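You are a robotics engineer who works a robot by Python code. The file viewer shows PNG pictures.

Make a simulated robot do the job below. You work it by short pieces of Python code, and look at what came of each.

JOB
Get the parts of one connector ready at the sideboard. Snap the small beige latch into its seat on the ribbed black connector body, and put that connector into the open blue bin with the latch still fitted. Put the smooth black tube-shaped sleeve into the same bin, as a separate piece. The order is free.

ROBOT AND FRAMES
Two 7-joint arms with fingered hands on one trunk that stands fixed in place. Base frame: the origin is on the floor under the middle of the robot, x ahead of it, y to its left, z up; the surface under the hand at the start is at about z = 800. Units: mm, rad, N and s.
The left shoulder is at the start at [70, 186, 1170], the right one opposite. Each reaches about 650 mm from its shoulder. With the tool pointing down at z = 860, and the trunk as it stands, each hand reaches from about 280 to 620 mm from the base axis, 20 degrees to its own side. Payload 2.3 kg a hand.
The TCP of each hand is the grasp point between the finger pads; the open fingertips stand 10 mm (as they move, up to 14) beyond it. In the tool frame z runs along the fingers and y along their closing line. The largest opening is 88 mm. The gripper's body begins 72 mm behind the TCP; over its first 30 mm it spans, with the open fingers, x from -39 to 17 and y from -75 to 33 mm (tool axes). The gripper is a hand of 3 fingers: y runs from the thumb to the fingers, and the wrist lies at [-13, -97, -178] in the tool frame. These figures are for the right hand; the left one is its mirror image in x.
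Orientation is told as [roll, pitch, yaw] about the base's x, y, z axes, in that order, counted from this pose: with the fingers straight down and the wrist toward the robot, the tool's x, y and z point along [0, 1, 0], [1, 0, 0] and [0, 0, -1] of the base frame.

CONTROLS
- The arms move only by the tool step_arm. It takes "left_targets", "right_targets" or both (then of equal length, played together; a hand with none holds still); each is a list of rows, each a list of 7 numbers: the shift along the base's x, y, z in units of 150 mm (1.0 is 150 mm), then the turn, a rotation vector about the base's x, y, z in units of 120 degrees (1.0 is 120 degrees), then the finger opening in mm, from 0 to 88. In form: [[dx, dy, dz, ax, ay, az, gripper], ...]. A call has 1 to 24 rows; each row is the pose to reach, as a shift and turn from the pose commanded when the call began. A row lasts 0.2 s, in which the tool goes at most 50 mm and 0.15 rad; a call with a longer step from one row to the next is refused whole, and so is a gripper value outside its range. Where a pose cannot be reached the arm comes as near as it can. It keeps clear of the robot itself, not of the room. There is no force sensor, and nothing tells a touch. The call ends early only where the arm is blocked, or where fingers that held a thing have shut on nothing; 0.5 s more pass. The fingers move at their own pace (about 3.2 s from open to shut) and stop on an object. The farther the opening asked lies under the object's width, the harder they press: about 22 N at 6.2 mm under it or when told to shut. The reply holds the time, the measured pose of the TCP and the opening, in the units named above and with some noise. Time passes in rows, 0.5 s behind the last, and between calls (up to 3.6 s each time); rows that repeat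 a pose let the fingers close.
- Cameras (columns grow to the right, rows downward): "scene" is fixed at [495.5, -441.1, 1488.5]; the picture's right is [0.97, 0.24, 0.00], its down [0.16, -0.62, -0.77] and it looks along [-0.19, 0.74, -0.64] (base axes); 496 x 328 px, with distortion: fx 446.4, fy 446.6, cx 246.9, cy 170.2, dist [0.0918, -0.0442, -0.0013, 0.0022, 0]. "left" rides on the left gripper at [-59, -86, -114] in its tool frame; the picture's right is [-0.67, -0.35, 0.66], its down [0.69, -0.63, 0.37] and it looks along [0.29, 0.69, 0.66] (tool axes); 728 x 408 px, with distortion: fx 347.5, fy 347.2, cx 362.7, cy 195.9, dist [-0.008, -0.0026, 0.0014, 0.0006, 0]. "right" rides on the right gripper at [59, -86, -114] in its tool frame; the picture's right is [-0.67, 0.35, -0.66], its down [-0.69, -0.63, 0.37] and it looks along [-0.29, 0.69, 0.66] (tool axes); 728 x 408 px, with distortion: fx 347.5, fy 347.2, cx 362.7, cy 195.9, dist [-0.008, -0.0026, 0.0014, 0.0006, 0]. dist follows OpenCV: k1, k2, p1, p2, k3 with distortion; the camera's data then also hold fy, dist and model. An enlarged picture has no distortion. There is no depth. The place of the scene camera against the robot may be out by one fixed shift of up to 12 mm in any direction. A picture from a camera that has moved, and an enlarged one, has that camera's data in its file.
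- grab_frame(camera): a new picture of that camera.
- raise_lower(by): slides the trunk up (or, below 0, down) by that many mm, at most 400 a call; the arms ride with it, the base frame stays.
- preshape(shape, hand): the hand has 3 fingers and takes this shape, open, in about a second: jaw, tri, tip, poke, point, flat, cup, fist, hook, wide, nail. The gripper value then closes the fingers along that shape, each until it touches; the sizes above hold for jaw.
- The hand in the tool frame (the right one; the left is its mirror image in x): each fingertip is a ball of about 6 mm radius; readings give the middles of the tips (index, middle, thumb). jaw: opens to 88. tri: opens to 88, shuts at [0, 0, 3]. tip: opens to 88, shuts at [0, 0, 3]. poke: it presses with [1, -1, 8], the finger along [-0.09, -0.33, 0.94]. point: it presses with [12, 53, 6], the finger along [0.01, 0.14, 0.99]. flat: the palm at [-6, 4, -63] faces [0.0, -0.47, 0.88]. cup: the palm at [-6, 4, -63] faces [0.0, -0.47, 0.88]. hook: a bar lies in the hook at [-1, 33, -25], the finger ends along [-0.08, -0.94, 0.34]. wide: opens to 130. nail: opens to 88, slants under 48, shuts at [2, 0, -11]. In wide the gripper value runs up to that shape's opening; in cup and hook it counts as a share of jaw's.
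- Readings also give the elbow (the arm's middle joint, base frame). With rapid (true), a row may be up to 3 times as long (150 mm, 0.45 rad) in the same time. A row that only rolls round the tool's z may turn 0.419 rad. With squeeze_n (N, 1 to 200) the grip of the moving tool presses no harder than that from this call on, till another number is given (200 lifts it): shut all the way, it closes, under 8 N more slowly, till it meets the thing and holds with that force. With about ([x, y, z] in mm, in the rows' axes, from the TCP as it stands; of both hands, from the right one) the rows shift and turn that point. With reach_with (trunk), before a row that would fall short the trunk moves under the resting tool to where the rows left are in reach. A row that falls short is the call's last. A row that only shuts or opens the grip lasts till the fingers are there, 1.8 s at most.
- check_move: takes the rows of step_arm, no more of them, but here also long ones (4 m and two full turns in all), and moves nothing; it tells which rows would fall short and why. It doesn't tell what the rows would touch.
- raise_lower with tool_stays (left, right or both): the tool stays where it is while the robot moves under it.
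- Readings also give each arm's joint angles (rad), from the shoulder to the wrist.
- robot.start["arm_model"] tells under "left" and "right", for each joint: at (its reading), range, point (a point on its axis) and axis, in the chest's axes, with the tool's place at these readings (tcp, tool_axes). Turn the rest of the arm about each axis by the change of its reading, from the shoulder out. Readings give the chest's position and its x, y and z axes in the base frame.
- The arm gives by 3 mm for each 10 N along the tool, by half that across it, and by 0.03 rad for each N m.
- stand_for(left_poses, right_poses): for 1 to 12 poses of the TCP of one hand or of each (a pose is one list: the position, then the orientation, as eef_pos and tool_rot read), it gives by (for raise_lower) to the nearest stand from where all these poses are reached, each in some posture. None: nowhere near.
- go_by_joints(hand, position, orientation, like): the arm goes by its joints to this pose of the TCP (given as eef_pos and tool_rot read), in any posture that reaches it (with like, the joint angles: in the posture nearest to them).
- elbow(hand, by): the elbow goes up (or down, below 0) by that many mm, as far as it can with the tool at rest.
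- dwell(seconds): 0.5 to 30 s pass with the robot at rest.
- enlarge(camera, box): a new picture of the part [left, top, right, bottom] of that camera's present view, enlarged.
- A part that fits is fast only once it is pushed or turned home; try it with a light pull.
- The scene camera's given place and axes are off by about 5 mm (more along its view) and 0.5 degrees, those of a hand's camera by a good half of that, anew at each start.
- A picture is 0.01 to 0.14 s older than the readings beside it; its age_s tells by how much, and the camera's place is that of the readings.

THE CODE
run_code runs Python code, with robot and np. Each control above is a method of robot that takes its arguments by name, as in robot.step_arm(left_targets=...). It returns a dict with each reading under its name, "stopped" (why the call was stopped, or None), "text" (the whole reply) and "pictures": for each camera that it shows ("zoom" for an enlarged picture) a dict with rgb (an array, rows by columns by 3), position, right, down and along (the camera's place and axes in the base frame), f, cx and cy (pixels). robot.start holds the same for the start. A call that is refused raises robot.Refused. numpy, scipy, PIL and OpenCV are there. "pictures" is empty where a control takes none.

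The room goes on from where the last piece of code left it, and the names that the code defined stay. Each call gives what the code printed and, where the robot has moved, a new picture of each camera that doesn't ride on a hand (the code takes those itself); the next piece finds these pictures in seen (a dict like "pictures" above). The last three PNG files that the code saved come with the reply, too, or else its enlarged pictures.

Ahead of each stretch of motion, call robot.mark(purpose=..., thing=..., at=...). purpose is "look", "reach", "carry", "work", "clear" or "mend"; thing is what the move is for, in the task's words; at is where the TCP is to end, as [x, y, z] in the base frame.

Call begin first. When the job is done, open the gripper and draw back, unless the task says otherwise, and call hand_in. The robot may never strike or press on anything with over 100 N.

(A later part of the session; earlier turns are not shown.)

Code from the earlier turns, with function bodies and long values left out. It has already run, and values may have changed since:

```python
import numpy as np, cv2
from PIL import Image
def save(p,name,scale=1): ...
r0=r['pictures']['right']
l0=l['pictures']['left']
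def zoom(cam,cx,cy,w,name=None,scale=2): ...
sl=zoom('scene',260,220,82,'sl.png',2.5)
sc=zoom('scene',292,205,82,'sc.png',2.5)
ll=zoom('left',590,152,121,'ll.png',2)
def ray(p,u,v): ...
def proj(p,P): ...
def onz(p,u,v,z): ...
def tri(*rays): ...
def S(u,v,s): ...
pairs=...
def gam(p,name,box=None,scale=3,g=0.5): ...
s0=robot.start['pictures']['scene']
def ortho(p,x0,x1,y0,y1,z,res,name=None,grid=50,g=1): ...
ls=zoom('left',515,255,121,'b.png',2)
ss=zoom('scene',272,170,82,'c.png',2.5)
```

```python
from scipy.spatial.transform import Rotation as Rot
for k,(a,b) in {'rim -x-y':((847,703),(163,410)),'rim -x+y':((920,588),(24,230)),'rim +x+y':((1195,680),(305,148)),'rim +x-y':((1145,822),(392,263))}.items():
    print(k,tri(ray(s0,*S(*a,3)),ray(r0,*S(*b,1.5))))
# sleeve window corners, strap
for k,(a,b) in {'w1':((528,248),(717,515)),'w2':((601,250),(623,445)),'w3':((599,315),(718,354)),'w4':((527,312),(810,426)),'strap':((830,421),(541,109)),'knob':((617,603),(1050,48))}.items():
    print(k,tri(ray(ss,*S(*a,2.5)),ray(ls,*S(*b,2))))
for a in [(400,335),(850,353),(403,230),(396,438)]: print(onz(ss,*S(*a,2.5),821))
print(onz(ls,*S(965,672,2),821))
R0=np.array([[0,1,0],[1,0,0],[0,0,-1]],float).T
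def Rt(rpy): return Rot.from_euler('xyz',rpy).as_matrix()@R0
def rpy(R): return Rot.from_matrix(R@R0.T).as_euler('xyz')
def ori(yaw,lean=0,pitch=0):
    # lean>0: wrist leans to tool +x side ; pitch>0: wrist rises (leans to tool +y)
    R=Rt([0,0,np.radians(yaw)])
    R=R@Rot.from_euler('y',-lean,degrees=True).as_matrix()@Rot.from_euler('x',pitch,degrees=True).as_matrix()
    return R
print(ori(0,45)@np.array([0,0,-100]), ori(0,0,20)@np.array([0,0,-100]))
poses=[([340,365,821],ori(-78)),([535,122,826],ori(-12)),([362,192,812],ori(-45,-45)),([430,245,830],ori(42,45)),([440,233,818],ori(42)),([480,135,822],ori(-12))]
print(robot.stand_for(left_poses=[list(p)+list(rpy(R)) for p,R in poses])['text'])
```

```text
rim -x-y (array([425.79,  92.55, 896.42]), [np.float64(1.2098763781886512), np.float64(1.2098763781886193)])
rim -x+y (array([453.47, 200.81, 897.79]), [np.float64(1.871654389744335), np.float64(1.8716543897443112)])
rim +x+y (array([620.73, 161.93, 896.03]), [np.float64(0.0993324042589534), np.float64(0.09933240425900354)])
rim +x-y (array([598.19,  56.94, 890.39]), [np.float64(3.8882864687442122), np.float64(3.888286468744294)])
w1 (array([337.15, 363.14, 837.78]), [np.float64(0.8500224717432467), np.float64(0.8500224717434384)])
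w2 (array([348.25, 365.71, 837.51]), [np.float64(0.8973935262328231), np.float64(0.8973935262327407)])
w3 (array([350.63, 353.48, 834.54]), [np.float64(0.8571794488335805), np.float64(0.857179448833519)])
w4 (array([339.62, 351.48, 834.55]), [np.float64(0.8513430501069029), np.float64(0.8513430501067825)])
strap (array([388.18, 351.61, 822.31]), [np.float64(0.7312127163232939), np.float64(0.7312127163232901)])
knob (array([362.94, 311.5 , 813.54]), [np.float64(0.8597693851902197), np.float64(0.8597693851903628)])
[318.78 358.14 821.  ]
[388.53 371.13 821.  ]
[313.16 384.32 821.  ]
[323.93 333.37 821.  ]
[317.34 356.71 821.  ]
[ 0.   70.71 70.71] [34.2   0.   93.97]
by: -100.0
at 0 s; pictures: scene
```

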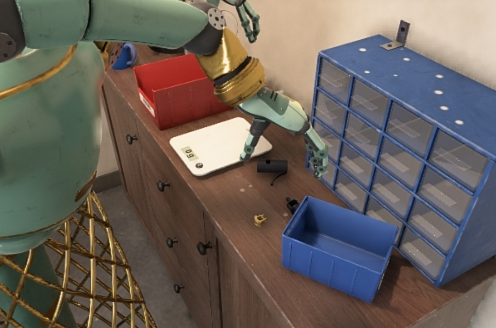

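```python
from scipy.optimize import least_squares
AM=robot.start['arm_model']
CH=np.array(robot.start['chest position']); CA=np.array(robot.start['chest axes']).T
def fk(q,side='left',dz=0):
    m=AM[side]; R=np.eye(3); t=np.zeros(3); pts=[]
    for i in range(7):
        p=np.array(m['point'][i]); a=np.array(m['axis'][i]); a=a/np.linalg.norm(a)
        pts.append(R@p+t)
        Ri=Rot.from_rotvec(a*(q[i]-m['at'][i])).as_matrix()
        t=R@(p-Ri@p)+t; R=R@Ri
    tcp=R@np.array(m['tcp'])+t; Rr=R@np.array(m['tool_axes']).T
    c=CH+[0,0,dz]
    return CA@tcp+c, CA@Rr, [CA@p+c for p in pts]
def ik(P,R,q0,side='left',dz=0,w=0.5):
    rg=np.array(AM[side]['range'])
    def f(q):
        p,r,_=fk(q,side,dz)
        return np.r_[p-P,200*Rot.from_matrix(r@R.T).as_rotvec(),w*(q-q0)]
    s=least_squares(f,np.clip(q0,rg[:,0]+.03,rg[:,1]-.03),bounds=(rg[:,0]+.02,rg[:,1]-.02))
    return s.x,np.linalg.norm(s.fun[:6])
def simpath(ps,dz,side='left',q=None):
    q=np.array(AM[side]['at']) if q is None else np.array(q)
    P,R,_=fk(q,side,dz)
    for P1,R1 in ps:
        P1=np.array(P1,float); rv=Rot.from_matrix(R1@R.T).as_rotvec(); e=0
        for s in np.linspace(0,1,9)[1:]:
            q,er=ik(P+(P1-P)*s,Rot.from_rotvec(rv*s).as_matrix()@R,q,side,dz); e=max(e,er)
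        P,R=P1,R1; pts=fk(q,side,dz)[2]
        print(P1,'q',q,'err %.1f'%e,'elbow',pts[3].round(),'wrist',pts[5].round())
path=[([340,365,880],ori(-78)),([340,365,821],ori(-78)),([400,250,950],ori(-45)),([535,122,940],ori(-13)),([535,122,826],ori(-13)),([520,122,940],ori(-13)),([330,170,900],ori(-45,-45)),([362,192,812],ori(-45,-45)),([380,210,880],ori(0,0)),([430,245,830],ori(42,45)),([440,233,818],ori(42)),([480,135,940],ori(-13)),([480,135,822],ori(-13,0,15))]
for dz in (0,-100):
    print(dz); simpath(path,dz)
```

```text
0
[340. 365. 880.] q [ 1.81  0.58 -0.56  1.11 -2.16  1.34  0.44] err 0.0 elbow [ 253.  321. 1195.] wrist [ 332.  462. 1058.]
[340. 365. 821.] q [ 1.52  0.62 -0.41  0.87 -2.09  1.32  0.46] err 0.0 elbow [ 249.  326. 1139.] wrist [332. 462. 999.]
[400. 250. 950.] q [ 2.28  0.18 -0.48  1.81 -1.73  0.86  0.74] err 0.0 elbow [ 253.  237. 1299.] wrist [ 340.  327. 1128.]
[535. 122. 940.] q [ 2.02 -0.33 -0.34  1.3  -1.65  0.4   1.87] err 0.0 elbow [ 277.  119. 1244.] wrist [ 443.  156. 1118.]
[535. 122. 826.] q [ 1.6  -0.22 -0.28  0.98 -1.4   0.24  1.55] err 0.0 elbow [ 295.  142. 1155.] wrist [ 443.  156. 1004.]
[520. 122. 940.] q [ 2.08 -0.32 -0.28  1.42 -1.51  0.36  1.69] err 0.0 elbow [ 272.  120. 1257.] wrist [ 428.  156. 1118.]
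[330. 170. 900.] q [ 1.87 -0.38  0.03  2.49  0.25  1.58 -0.77] err 8.1 elbow [ 279.   99. 1209.] wrist [ 183.  153. 1028.]
[362. 192. 812.] q [ 1.53 -0.28 -0.16  2.07  0.12  1.48 -0.77] err 0.0 elbow [ 289.  126. 1137.] wrist [211. 178. 947.]
[380. 210. 880.] q [ 2.14  0.28 -0.02  2.18 -0.06  0.69 -0.23] err 0.0 elbow [ 268.  248. 1268.] wrist [ 283.  223. 1058.]
[430. 245. 830.] q [ 1.53  0.86  0.41  1.78 -0.51  0.9   0.48] err 0.0 elbow [ 226.  352. 1142.] wrist [268. 280. 947.]
[440. 233. 818.] q [ 1.8   0.06  0.1   1.61  0.98  0.6  -0.36] err 0.0 elbow [ 297.  197. 1198.] wrist [360. 178. 996.]
[480. 135. 940.] q [ 2.21  0.12  0.19  1.71  0.4   0.13 -0.7 ] err 0.0 elbow [ 266.  209. 1287.] wrist [ 388.  169. 1118.]
[480. 135. 822.] q [ 1.72 -0.11 -0.05  1.12  0.48 -0.24 -0.55] err 0.0 elbow [ 298.  161. 1180.] wrist [ 437.  158. 1019.]
-100
[340. 365. 880.] q [ 2.17  0.48 -0.76  1.27 -2.27  1.47  0.53] err 0.0 elbow [ 240.  305. 1167.] wrist [ 332.  462. 1058.]
[340. 365. 821.] q [ 1.98  0.55 -0.64  1.21 -2.21  1.38  0.47] err 0.0 elbow [ 249.  316. 1128.] wrist [332. 462. 999.]
[400. 250. 950.] q [ 2.5  -0.03 -0.69  1.79 -1.89  1.13  1.05] err 0.0 elbow [ 222.  193. 1242.] wrist [ 340.  327. 1128.]
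[535. 122. 940.] q [ 2.26 -0.38 -0.43  1.3  -1.96  0.63  2.24] err 0.0 elbow [ 250.  109. 1191.] wrist [ 443.  156. 1118.]
[535. 122. 826.] q [ 1.99 -0.24 -0.22  1.28 -1.72  0.3   1.84] err 0.0 elbow [ 282.  135. 1141.] wrist [ 443.  156. 1004.]
[520. 122. 940.] q [ 2.33 -0.38 -0.37  1.43 -1.93  0.58  2.16] err 0.0 elbow [ 240.  108. 1203.] wrist [ 428.  156. 1118.]
[330. 170. 900.] q [ 2.1   0.61  0.9   2.49  0.75  1.4  -2.11] err 55.2 elbow [ 248.  302. 1156.] wrist [ 241.  120. 1047.]
[362. 192. 812.] q [ 1.33  1.05  1.05  2.48 -0.11  1.37 -2.35] err 51.5 elbow [ 194.  374. 1027.] wrist [211. 178. 947.]
[380. 210. 880.] q [ 1.61  1.26  1.46  2.33  0.94  1.23 -1.95] err 0.3 elbow [ 161.  396. 1071.] wrist [ 283.  223. 1058.]
[430. 245. 830.] q [ 1.15  1.39  1.42  2.14  0.05  0.73 -0.57] err 0.0 elbow [ 125.  406. 1041.] wrist [268. 280. 947.]
[440. 233. 818.] q [ 1.47  0.85  1.38  1.87  0.79  1.5  -1.27] err 0.0 elbow [ 236.  342. 1048.] wrist [360. 178. 996.]
[480. 135. 940.] q [ 1.73  0.77  1.56  1.71  1.25  1.17 -2.34] err 0.0 elbow [ 248.  327. 1098.] wrist [ 388.  169. 1118.]
[480. 135. 822.] q [ 1.5   0.57  1.46  1.36  1.32  1.09 -2.51] err 0.0 elbow [ 273.  290. 1053.] wrist [ 437.  158. 1019.]
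at 0 s; pictures: none, as the robot has not moved
```

```python
from scipy.interpolate import PchipInterpolator
ST={'last':robot.start}
CMD={s:[np.array(robot.start[s+'_eef_pos'],float),Rt(robot.start[s+'_tool_rot']),88.] for s in('left','right')}
def meas(r=None,side='left'):
    r=r or ST['last']; return np.array(r[side+'_eef_pos'],float),Rt(r[side+'_tool_rot'])
def plan(wps,side='left',v=38,w=0.125,n=None,ease=True):
    P0,Rc,g0=CMD[side]
    K=[np.r_[0,0,0,0,0,0,g0]]; L=[0]; Pp,Rp=P0,Rc
    for P,R,g in wps:
        P=np.array(P,float)
        K.append(np.r_[P-P0,Rot.from_matrix(R@Rc.T).as_rotvec(),g])
        L.append(L[-1]+max(np.linalg.norm(P-Pp)/v,Rot.from_matrix(R@Rp.T).magnitude()/w,1e-3)); Pp,Rp=P,R
    f=PchipInterpolator(L,np.array(K))
    N=n or max(1,int(np.ceil(L[-1]*(1.2 if ease else 1))))
    while True:
        u=np.arange(1,N+1)/N
        if ease and N>2:
            a=0.18; s=np.where(u<a,u*u/(2*a),np.where(u>1-a,1-a-(1-u)**2/(2*a),u-a/2))/(1-a)
        else: s=u
        X=f(s*L[-1]); A=np.vstack([K[0],X])
        dp=np.linalg.norm(np.diff(A[:,:3],axis=0),axis=1).max()
        r=Rot.from_rotvec(A[:,3:6]); dr=(r[1:]*r[:-1].inv()).magnitude().max()
        if dp<49 and dr<0.147: break
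        N+=1
    return [[*map(float,x[:3]/150),*map(float,x[3:6]/np.radians(120)),float(np.clip(x[6],0,88))] for x in X]
def rep(r,side='left'):
    ST['last']=r; P,R=meas(r,side)
    print('t',r['clock'],'stopped',r['stopped'],'pos',P,'err',P-CMD[side][0],'roterr',np.degrees(Rot.from_matrix(R@CMD[side][1].T).as_rotvec()),'gap',r[side+'_finger_gap'])
    print('  q',r[side+'_joint angles'],'elbow',r[side+'_elbow'],'chest',r['chest position'],'tips',r[side+'_fingertips'])
def go(wps,side='left',kw={},**k):
    rows=plan(wps,side,**k); assert len(rows)<=24,len(rows)
    r=robot.step_arm(**{side+'_targets':rows},**kw)
    CMD[side]=[np.array(wps[-1][0],float),wps[-1][1],wps[-1][2]]
    print(len(rows),'rows'); rep(r,side)
    if r['stopped']: print(r['text'])
    return r
def chk(wps,side='left'):
    P0,Rc,_=CMD[side]
    rows=[[*map(float,(np.array(P)-P0)/150),*map(float,Rot.from_matrix(R@Rc.T).as_rotvec()/np.radians(120)),40] for P,R in wps]
    print(robot.check_move(**{side+'_targets':rows})['text'])
chk([([344,362,880],ori(-79)),([344,362,821],ori(-79)),([400,250,950],ori(-45)),([535,122,940],ori(-13)),([535,122,826],ori(-13,0,10)),([520,122,940],ori(-13)),([350,180,880],ori(-45,-45)),([362,192,812],ori(-45,-45)),([380,210,880],ori(0,0)),([430,245,830],ori(42,45)),([440,233,818],ori(42,15)),([440,233,930],ori(42,15)),([490,135,940],ori(-13)),([490,135,822],ori(-13,0,20))])
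```

```text
left hand would fall short: row 7, 8, 9, 10, 11 (row 7: joint 5 at its end (1 is at the shoulder); short by 67.0 mm and 0.349 rad; another posture of the arm reaches the last pose; with reach_with the robot looks for a place from which the rows are in reach)
left fingertips at the last pose, as now bent (base frame): [[532.0, 119.0, 804.0], [536.0, 132.0, 802.0], [443.0, 144.0, 838.0]]
at 0 s; pictures: scene
```

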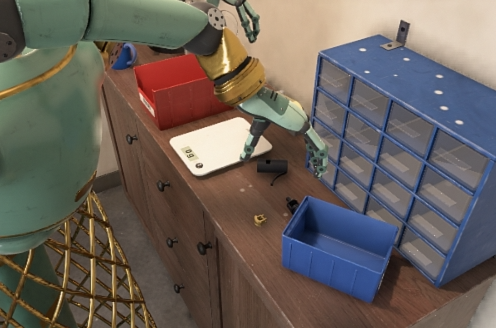

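```python
A=[([344,362,880],ori(-79)),([344,362,821],ori(-79)),([400,250,950],ori(-45)),([535,122,940],ori(-13)),([535,122,826],ori(-13)),([520,122,940],ori(-13))]
B=[([362,192,812],ori(-45,-45)),([380,210,870],ori(0,0)),([430,245,830],ori(42,45)),([440,233,818],ori(42,15)),([440,233,930],ori(42,15)),([490,135,940],ori(-13)),([490,135,822],ori(-13,0,20))]
chk(A+[([350,180,870],ori(-45,-45))]+B)
chk(A+[([420,200,940],ori(-20,-10)),([370,200,870],ori(-45,-40))]+B)
chk([([370,200,870],ori(-45,-40))]+B)
chk([([370,250,950],ori(-10,0)),([370,200,860],ori(-45,-40))]+B)
```

```text
left hand would fall short: row 7, 8, 9, 10, 11 (row 7: joint 5 at its end (1 is at the shoulder); short by 70.0 mm and 0.349 rad; another posture of the arm reaches the last pose; with reach_with the robot looks for a place from which the rows are in reach)
left fingertips at the last pose, as now bent (base frame): [[532.0, 119.0, 804.0], [536.0, 132.0, 802.0], [443.0, 144.0, 838.0]]
left hand would fall short: row 8, 9, 10, 11, 12 (row 8: joint 5 at its end (1 is at the shoulder); short by 40.0 mm and 0.314 rad; another posture of the arm reaches the last pose; with reach_with the robot looks for a place from which the rows are in reach)
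left fingertips at the last pose, as now bent (base frame): [[532.0, 119.0, 804.0], [536.0, 132.0, 802.0], [443.0, 144.0, 838.0]]
left hand would fall short: row 1, 2, 3 (row 1: joint 4 at its end (1 is at the shoulder); short by 234.0 mm and 0.733 rad; another posture of the arm reaches the last pose; with reach_with the robot looks for a place from which the rows are in reach)
left fingertips at the last pose, as now bent (base frame): [[532.0, 119.0, 804.0], [536.0, 132.0, 802.0], [443.0, 144.0, 838.0]]
every row is in reach
left fingertips at the last pose, as now bent (base frame): [[532.0, 119.0, 804.0], [536.0, 132.0, 802.0], [443.0, 144.0, 838.0]]
at 0 s; pictures: scene
```

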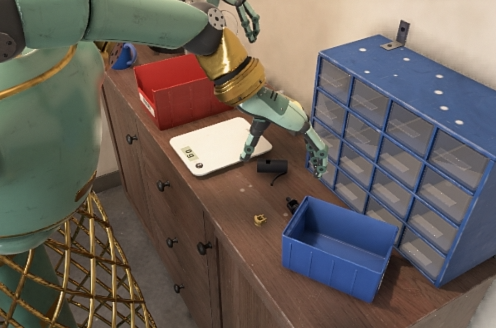

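```python
chk(A+[([400,190,935],ori(-8,0)),([355,190,860],ori(-45,-40))]+B)
chk(A+[([420,170,935],ori(-8,0,-10)),([355,190,860],ori(-45,-40))]+B)
chk(A+[([400,190,935],ori(0,0,-5)),([355,190,860],ori(-45,-45))]+B)
```

```text
left hand would fall short: row 8 (row 8: the arm would meet the robot's body; short by 45.0 mm and 0.471 rad; another posture of the arm reaches the last pose; with reach_with the robot looks for a place from which the rows are in reach)
left fingertips at the last pose, as now bent (base frame): [[532.0, 119.0, 804.0], [536.0, 132.0, 802.0], [443.0, 144.0, 838.0]]
left hand would fall short: row 8, 9, 10, 11, 12 (row 8: joint 5 at its end (1 is at the shoulder); short by 69.0 mm and 0.628 rad; another posture of the arm reaches the last pose; with reach_with the robot looks for a place from which the rows are in reach)
left fingertips at the last pose, as now bent (base frame): [[532.0, 119.0, 804.0], [536.0, 132.0, 802.0], [443.0, 144.0, 838.0]]
left hand would fall short: row 8, 9, 10, 11, 12 (row 8: joint 5 at its end (1 is at the shoulder); short by 57.0 mm and 0.698 rad; another posture of the arm reaches the last pose; with reach_with the robot looks for a place from which the rows are in reach)
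left fingertips at the last pose, as now bent (base frame): [[532.0, 119.0, 804.0], [536.0, 132.0, 802.0], [443.0, 144.0, 838.0]]
at 0 s; pictures: scene
```

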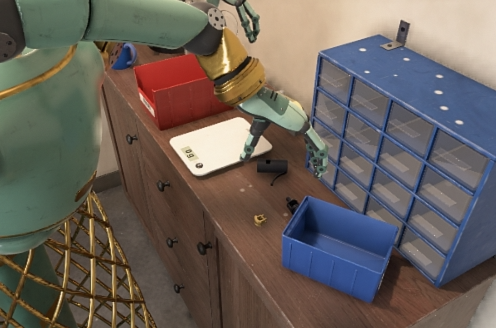

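```python
A=[([344,362,880],ori(-79)),([344,362,821],ori(-79)),([400,250,950],ori(-45)),([535,122,940],ori(-13,0,10)),([535,122,826],ori(-13,0,10)),([520,122,930],ori(-13,0,10))]
chk(A+[([420,190,930],ori(-20,0,10)),([362,192,850],ori(-45,-40))]+B)
chk(A+[([420,190,930],ori(-20,-5,10)),([362,192,835],ori(-45,-45))]+B)
chk(A+[([410,200,925],ori(-15,0,5)),([375,205,880],ori(-30,-20,0)),([362,192,840],ori(-45,-45))]+B)
```

```text
left hand would fall short: row 8, 9, 10, 11, 12 (row 8: joint 5 at its end (1 is at the shoulder); short by 37.0 mm and 0.332 rad; another posture of the arm reaches the last pose; with reach_with the robot looks for a place from which the rows are in reach)
left fingertips at the last pose, as now bent (base frame): [[532.0, 119.0, 804.0], [536.0, 132.0, 802.0], [443.0, 144.0, 838.0]]
left hand would fall short: row 8, 9, 10, 11, 12 (row 8: joint 5 at its end (1 is at the shoulder); short by 50.0 mm and 0.384 rad; another posture of the arm reaches the last pose; with reach_with the robot looks for a place from which the rows are in reach)
left fingertips at the last pose, as now bent (base frame): [[532.0, 119.0, 804.0], [536.0, 132.0, 802.0], [443.0, 144.0, 838.0]]
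left hand would fall short: row 9, 10, 11, 12, 13 (row 9: joint 5 at its end (1 is at the shoulder); short by 42.0 mm and 0.489 rad; another posture of the arm reaches the last pose; with reach_with the robot looks for a place from which the rows are in reach)
left fingertips at the last pose, as now bent (base frame): [[532.0, 119.0, 804.0], [536.0, 132.0, 802.0], [443.0, 144.0, 838.0]]
at 0 s; pictures: scene
```

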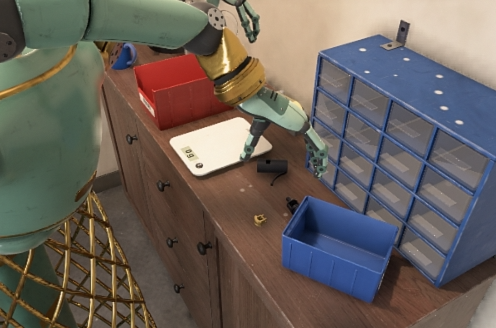

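```python
A=[([344,362,880],ori(-79)),([344,362,821],ori(-79)),([400,250,950],ori(-45)),([535,122,940],ori(-13,0,5)),([535,122,826],ori(-13,0,5)),([520,122,930],ori(-13,0,5))]
chk(A+[([400,195,925],ori(-45,0,0)),([362,192,845],ori(-45,-40))]+B)
chk(A+[([400,195,925],ori(-55,0,0)),([362,192,835],ori(-45,-45))]+B)
```

```text
left hand would fall short: row 8, 9, 10, 11, 12 (row 8: joint 5 at its end (1 is at the shoulder); short by 33.0 mm and 0.262 rad; another posture of the arm reaches the last pose; with reach_with the robot looks for a place from which the rows are in reach)
left fingertips at the last pose, as now bent (base frame): [[532.0, 119.0, 804.0], [536.0, 132.0, 802.0], [443.0, 144.0, 838.0]]
left hand would fall short: row 8, 9, 10, 11, 12 (row 8: joint 5 at its end (1 is at the shoulder); short by 39.0 mm and 0.332 rad; another posture of the arm reaches the last pose; with reach_with the robot looks for a place from which the rows are in reach)
left fingertips at the last pose, as now bent (base frame): [[532.0, 119.0, 804.0], [536.0, 132.0, 802.0], [443.0, 144.0, 838.0]]
at 0 s; pictures: scene
```

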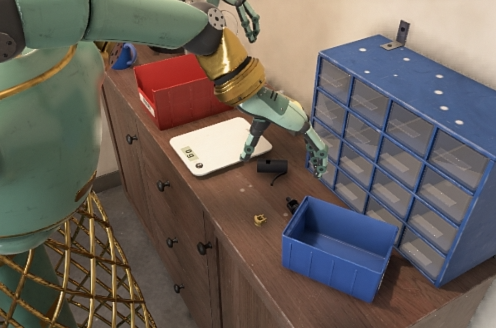

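```python
A=[([344,362,880],ori(-79)),([344,362,821],ori(-79)),([385,250,935],ori(-15)),([535,122,935],ori(-13,0,0)),([535,122,826],ori(-13,0,0)),([520,122,930],ori(-13,0,0))]
chk(A+[([400,185,925],ori(-25,-5,0)),([362,192,845],ori(-45,-40))]+B)
chk(A+[([400,185,925],ori(-30,-15,0)),([362,192,840],ori(-45,-45))]+B)
```

```text
every row is in reach
left fingertips at the last pose, as now bent (base frame): [[532.0, 119.0, 804.0], [536.0, 132.0, 802.0], [443.0, 144.0, 838.0]]
every row is in reach
left fingertips at the last pose, as now bent (base frame): [[532.0, 119.0, 804.0], [536.0, 132.0, 802.0], [443.0, 144.0, 838.0]]
at 0 s; pictures: scene
```

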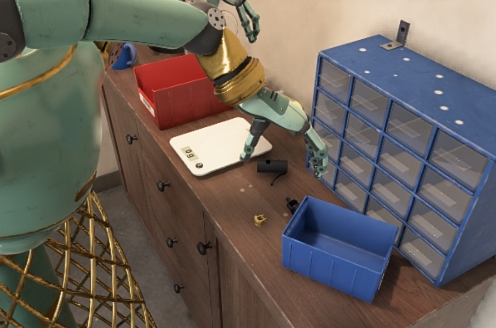

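```python
np.set_printoptions(precision=4,suppress=True)
for p in (l0,ll,ls): print(p['position'],p['right'],p['along'],p['f'],p['cx'],p['cy'])
np.set_printoptions(precision=2,suppress=True)
def zat(cam,base,P,mag=6,name=None,scale=2,g=1):
    W,H=(496,328) if cam=='scene' else (728,408)
    u,v=proj(base,np.array(P,float))[0]; w=W/mag; h=H/mag
    u=np.clip(u,w/2,W-w/2); v=np.clip(v,h/2,H-h/2)
    z=robot.enlarge(camera=cam,box=[float(u-w/2),float(v-h/2),float(u+w/2),float(v+h/2)])
    p=z['pictures']['zoom']
    if name: gam(p,name,None,scale,g)
    return p
def mosaic(cam,mag=3):
    W,H=(496,328) if cam=='scene' else (728,408)
    out=[]
    for u in np.linspace(W/mag/2,W-W/mag/2,mag+1):
        for v in np.linspace(H/mag/2,H-H/mag/2,mag+1):
            out.append(robot.enlarge(camera=cam,box=[float(u-W/mag/2),float(v-H/mag/2),float(u+W/mag/2),float(v+H/mag/2)])['pictures']['zoom'])
    return out
import time; t0=time.time()
FP=[(410,229,806),(300,281,806),(315,299,806),(362,192,815),(430,245,820),(345,360,835),(185,318,820),(461,488,806),(432,397,806),(453,200,897),(426,92,897),(210,272,806)]
V={}
V['L0']=[zat('left',l0,P,6) for P in FP]
V['S']=[zat('scene',s0,P,6) for P in FP]
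print(time.time()-t0)
g=robot.grab_frame(camera='left'); print(g.keys(), g['text'])
```

```text
[ 170.2  312.5 1240. ] [-0.3479 -0.6699 -0.6558] [ 0.6951  0.2852 -0.6599] 347.5 362.7 195.9
[ 170.2  312.5 1240. ] [-0.3479 -0.6699 -0.6558] [ 0.6951  0.2852 -0.6599] 2061.8 -990.9 467.8
[ 170.2  312.5 1240. ] [-0.3479 -0.6699 -0.6558] [ 0.6951  0.2852 -0.6599] 2083.4 -550.6 -150.1
20.717491149902344
dict_keys(['stopped', 'text', 'taken', 'pictures']) taken
at 0 s; pictures: 054_zoom.png, 055_zoom.png, 056_zoom.png
```

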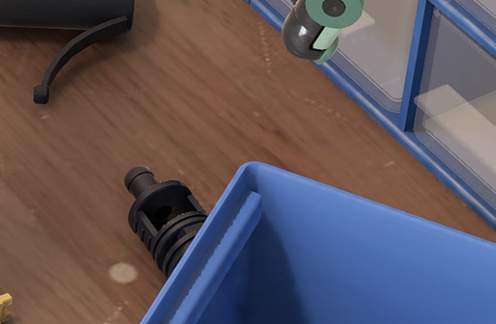

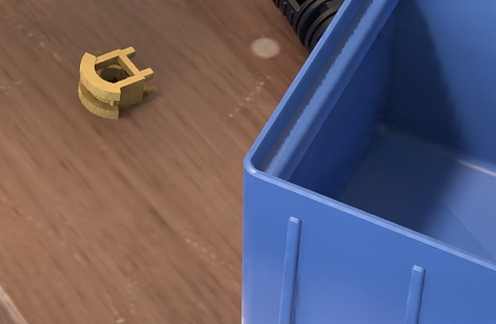

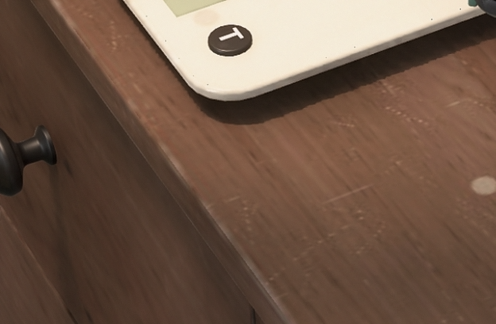

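```python
robot.mark(purpose='reach',thing='smooth black tube-shaped sleeve',at=[344,362.5,822])
r=go([([325,364,960],ori(-65),54),([344,362.5,862],ori(-79.4),48)])
l1=robot.grab_frame(camera='left')['pictures']['left']; save(l1,'a.png',2)
print({a:b for a,b in l1.items() if a!='rgb'})
```

```text
15 rows
t 4.0 stopped None pos [342.3 360.3 862.1] err [-1.7 -2.2  0.1] roterr [-0.02 -0.18 -0.18] gap 48.6
  q [1.747, 0.538, -0.576, 1.131, -2.07, 1.339, 0.368] elbow [261.3, 311.8, 1187.5] chest [5.4, 3.7, 1170.7] tips [[-4.8, 30.2, 3.3], [8.9, 30.6, 2.5], [0.1, -31.1, 2.6]]
{'position': array([268.7, 434.2, 976.9]), 'right': array([-0.72,  0.22, -0.66]), 'down': array([ 0.56,  0.74, -0.36]), 'along': array([ 0.41, -0.63, -0.66]), 'f': 347.5, 'cx': 362.7, 'cy': 195.9, 'fy': 347.2, 'dist': array([-0.01, -0.  ,  0.  ,  0.  ,  0.  ]), 'model': 'radial', 'age_s': 0.12}
at 4 s; pictures: scene, a.png
```

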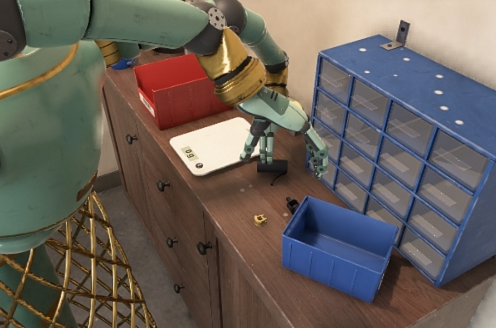

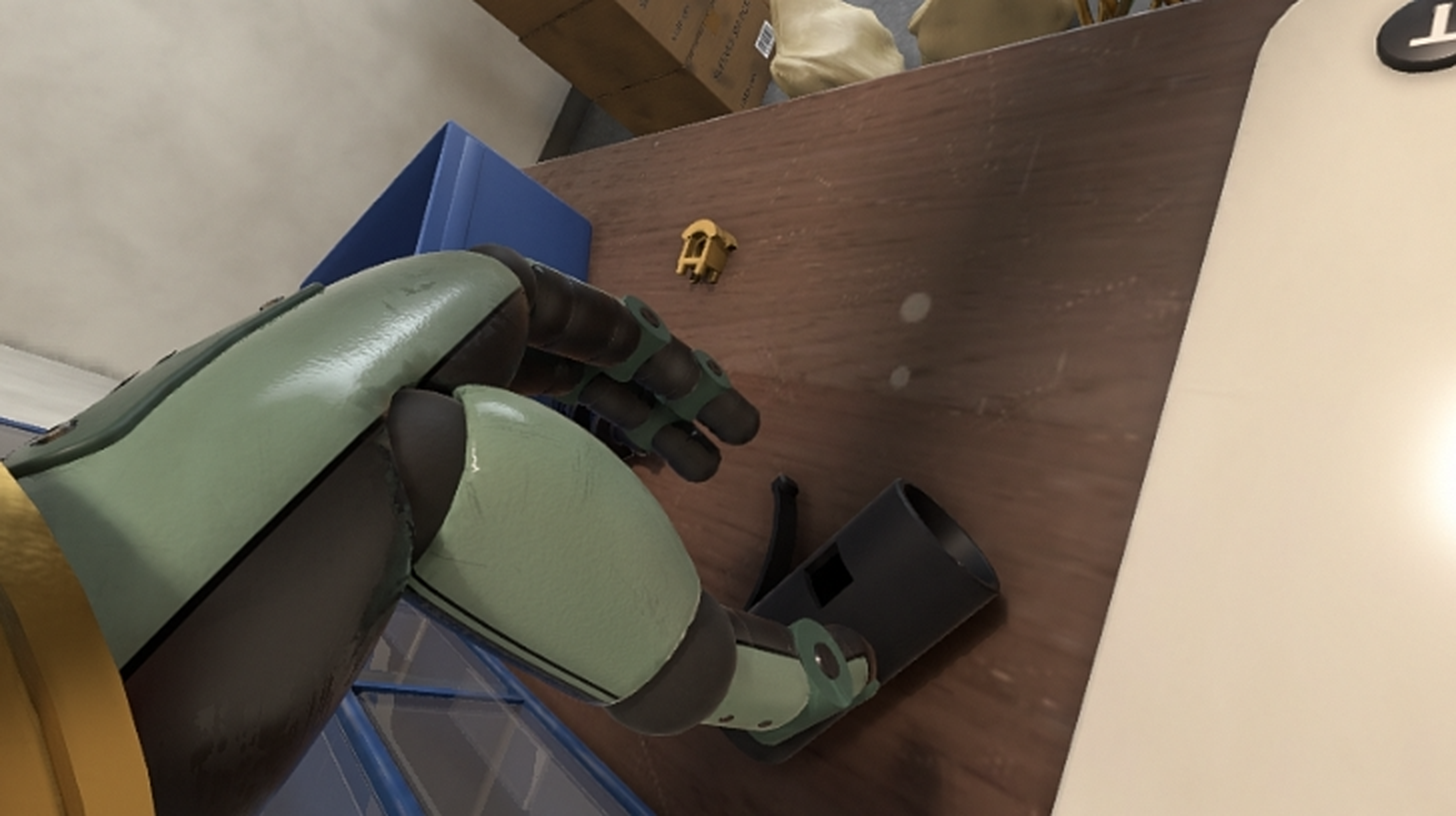

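```python
V['L1']=[zat('left',l1,P,6) for P in FP]
gam(V['L1'][3],'a.png',None,2,0.8); gam(V['L1'][5],'b.png',None,2,0.5)
zs=zat('scene',s0,[344,362,850],6,'c.png',2.5,0.8)
print(V['L1'][3]['position'],V['L1'][8]['position'])
```

```text
[268.7 434.2 976.9] [268.7 434.2 976.9]
at 4 s; pictures: a.png, b.png, c.png
```

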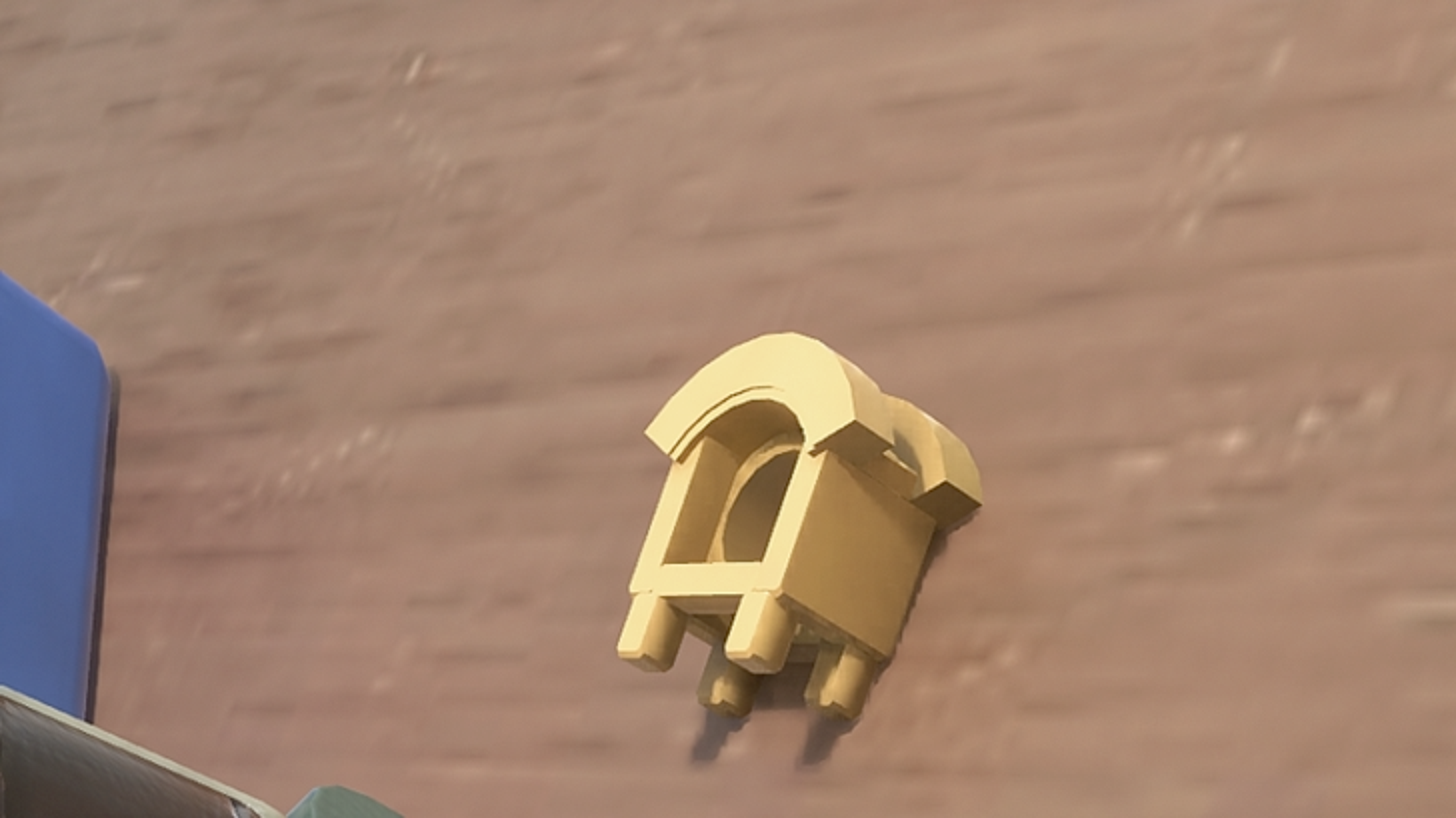

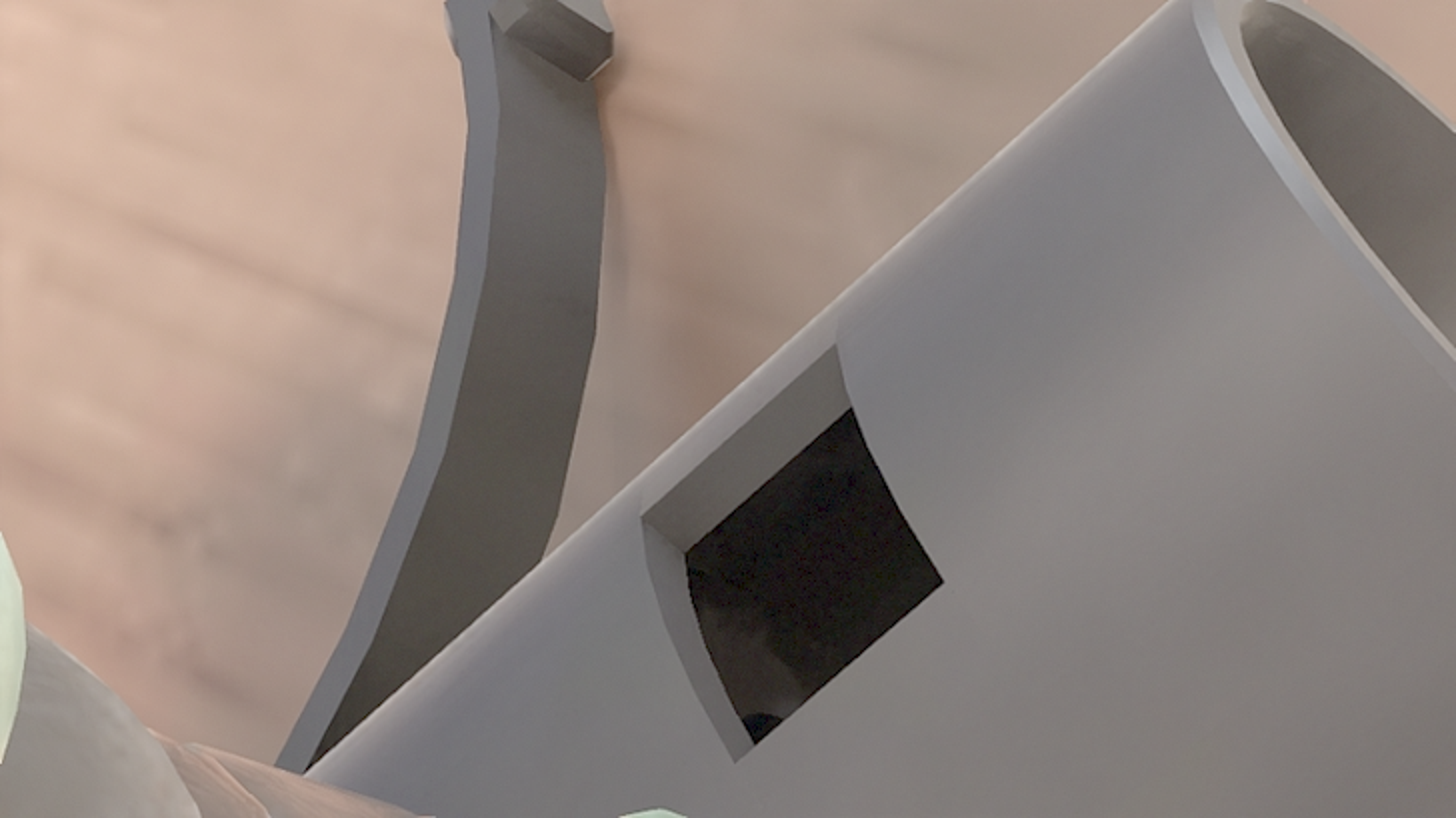

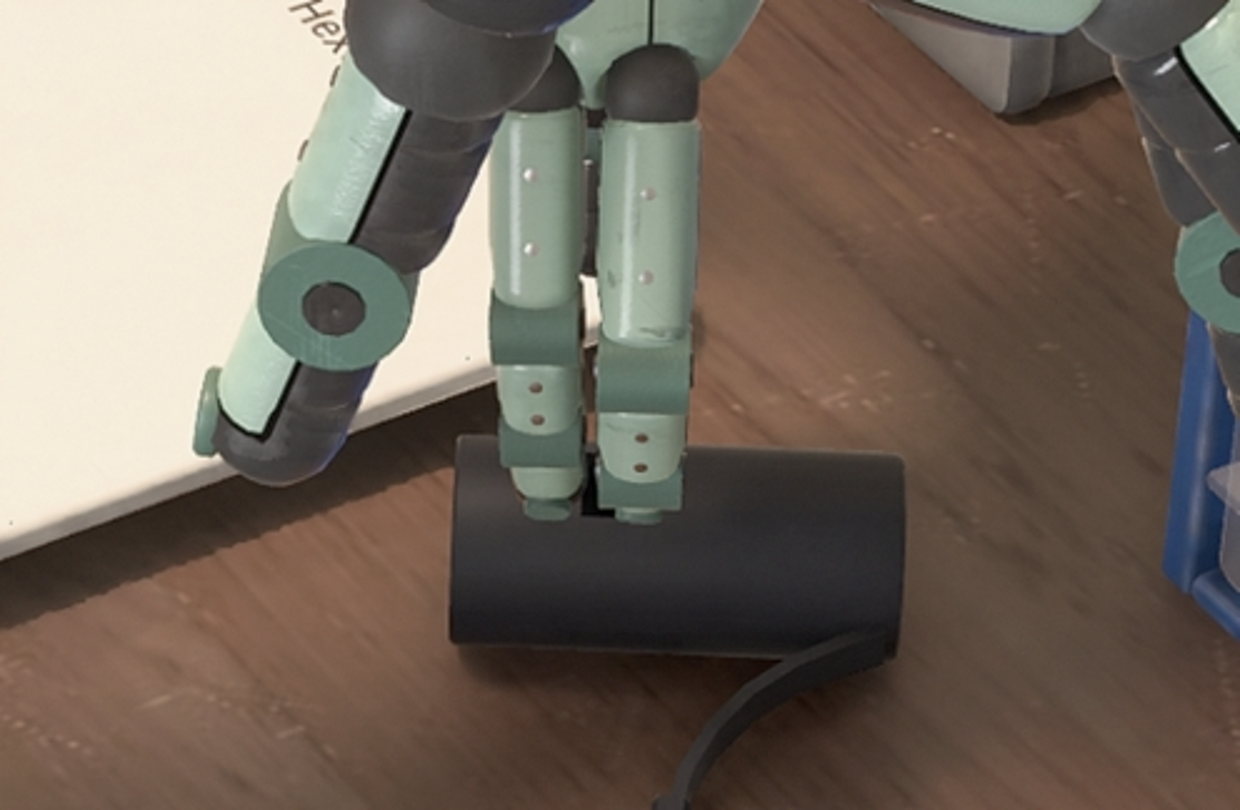

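```python
p=V['L1'][5]
for k,(a,b) in {'w1':((944,582),(717,515)),'w2':((736,762),(623,445)),'w3':((642,517),(718,354)),'w4':((836,343),(810,426))}.items():
    print(k,tri(ray(p,*S(*a,2)),ray(ls,*S(*b,2))))
p=V['L1'][3]
for k,(a,b) in {'capR':((644,432),(1250,290)),'capL':((855,420),(1255,533)),'capLb':((982,504),(1281,575))}.items():
    print(k,tri(ray(p,*S(*a,2)),ray(ll,*S(*b,2))))
print(tri(ray(l1,*S(915,307,2)),ray(l0,*S(913,373,1.5))),tri(ray(l1,*S(900,377,2)),ray(l0,*S(875,375,1.5))))
print(onz(l1,*S(949,536,2),821))
print('strap top',[onz(V['L1'][5],*S(*a,2),z) for a,z in(((487,260),816),((440,470),818),((372,645),820))])
```

```text
w1 (array([344.19, 364.93, 821.22]), [np.float64(0.9470097964002695), np.float64(0.9470097964003091)])
w2 (array([355.66, 367.62, 822.03]), [np.float64(1.369847054580666), np.float64(1.3698470545807375)])
w3 (array([357.45, 354.76, 820.37]), [np.float64(1.2758663093963794), np.float64(1.275866309396424)])
w4 (array([345.54, 352.52, 820.57]), [np.float64(0.8610216065726467), np.float64(0.8610216065727051)])
capR (array([371.89, 178.66, 809.58]), [np.float64(0.7340977285328705), np.float64(0.7340977285329299)])
capL (array([354.2 , 196.22, 809.59]), [np.float64(1.1421297152816487), np.float64(1.1421297152815728)])
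capLb (array([354.81, 194.29, 795.36]), [np.float64(0.39718280602255046), np.float64(0.3971828060226394)])
(array([303.25, 279.87, 793.24]), [np.float64(0.511359039076032), np.float64(0.5113590390759495)]) (array([318.78, 298.9 , 791.63]), [np.float64(0.21167077995773517), np.float64(0.21167077995782563)])
[317.79 366.71 821.  ]
strap top [array([365.36, 336.39, 816.  ]), array([370.19, 346.  , 818.  ]), array([375.34, 353.07, 820.  ])]
at 4 s; pictures: none, as the robot has not moved
```

```python
def tipsW(r,side='left'):
    P,R=meas(r,side); return [P+R@np.array(t) for t in r[side+'_fingertips']]
def circ(p,C,rad,n=60):
    o=np.array(p['position']); d=C-o; D=np.linalg.norm(d); d/=D
    a=np.cross(d,[0.3,0.2,1]); a/=np.linalg.norm(a); b=np.cross(d,a)
    th=np.linspace(0,2*np.pi,n); rr=rad*D/np.sqrt(D*D-rad*rad)
    return C+rr*(np.outer(np.cos(th),a)+np.outer(np.sin(th),b))
def over(p,lines,name=None,scale=2,g=0.6,cols=None):
    a=((np.asarray(p['rgb'])/255.)**g*255).astype(np.uint8)
    a=cv2.resize(a,None,fx=scale,fy=scale,interpolation=cv2.INTER_CUBIC)
    for i,L in enumerate(lines):
        uv=(proj(p,np.array(L,float))+.5)*scale-.5
        c=(255,0,0) if cols is None else cols[i]
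        if len(uv)==1: cv2.circle(a,tuple(np.round(uv[0]*16).astype(int)),48,c,1,cv2.LINE_AA,4)
        else: cv2.polylines(a,[np.round(uv*16).astype(np.int32)],False,c,1,cv2.LINE_AA,4)
    if name: Image.fromarray(a).save(name)
    return a
RD={'L0':robot.start,'L1':ST['last']}
T=tipsW(RD['L1']); TR=tipsW(RD['L1'],'right')
f1=zat('left',l1,(T[0]+T[1])/2+[0,0,5],4); over(f1,[circ(f1,t,6) for t in T],'a.png')
f2=zat('left',l1,T[2]+[0,0,5],4); over(f2,[circ(f2,t,6) for t in T],'b.png')
f3=zat('scene',s0,(TR[0]+TR[2])/2,4.5); over(f3,[circ(f3,t,6) for t in T+TR],'c.png',3)
```

```text
at 4 s; pictures: a.png, b.png, c.png
```

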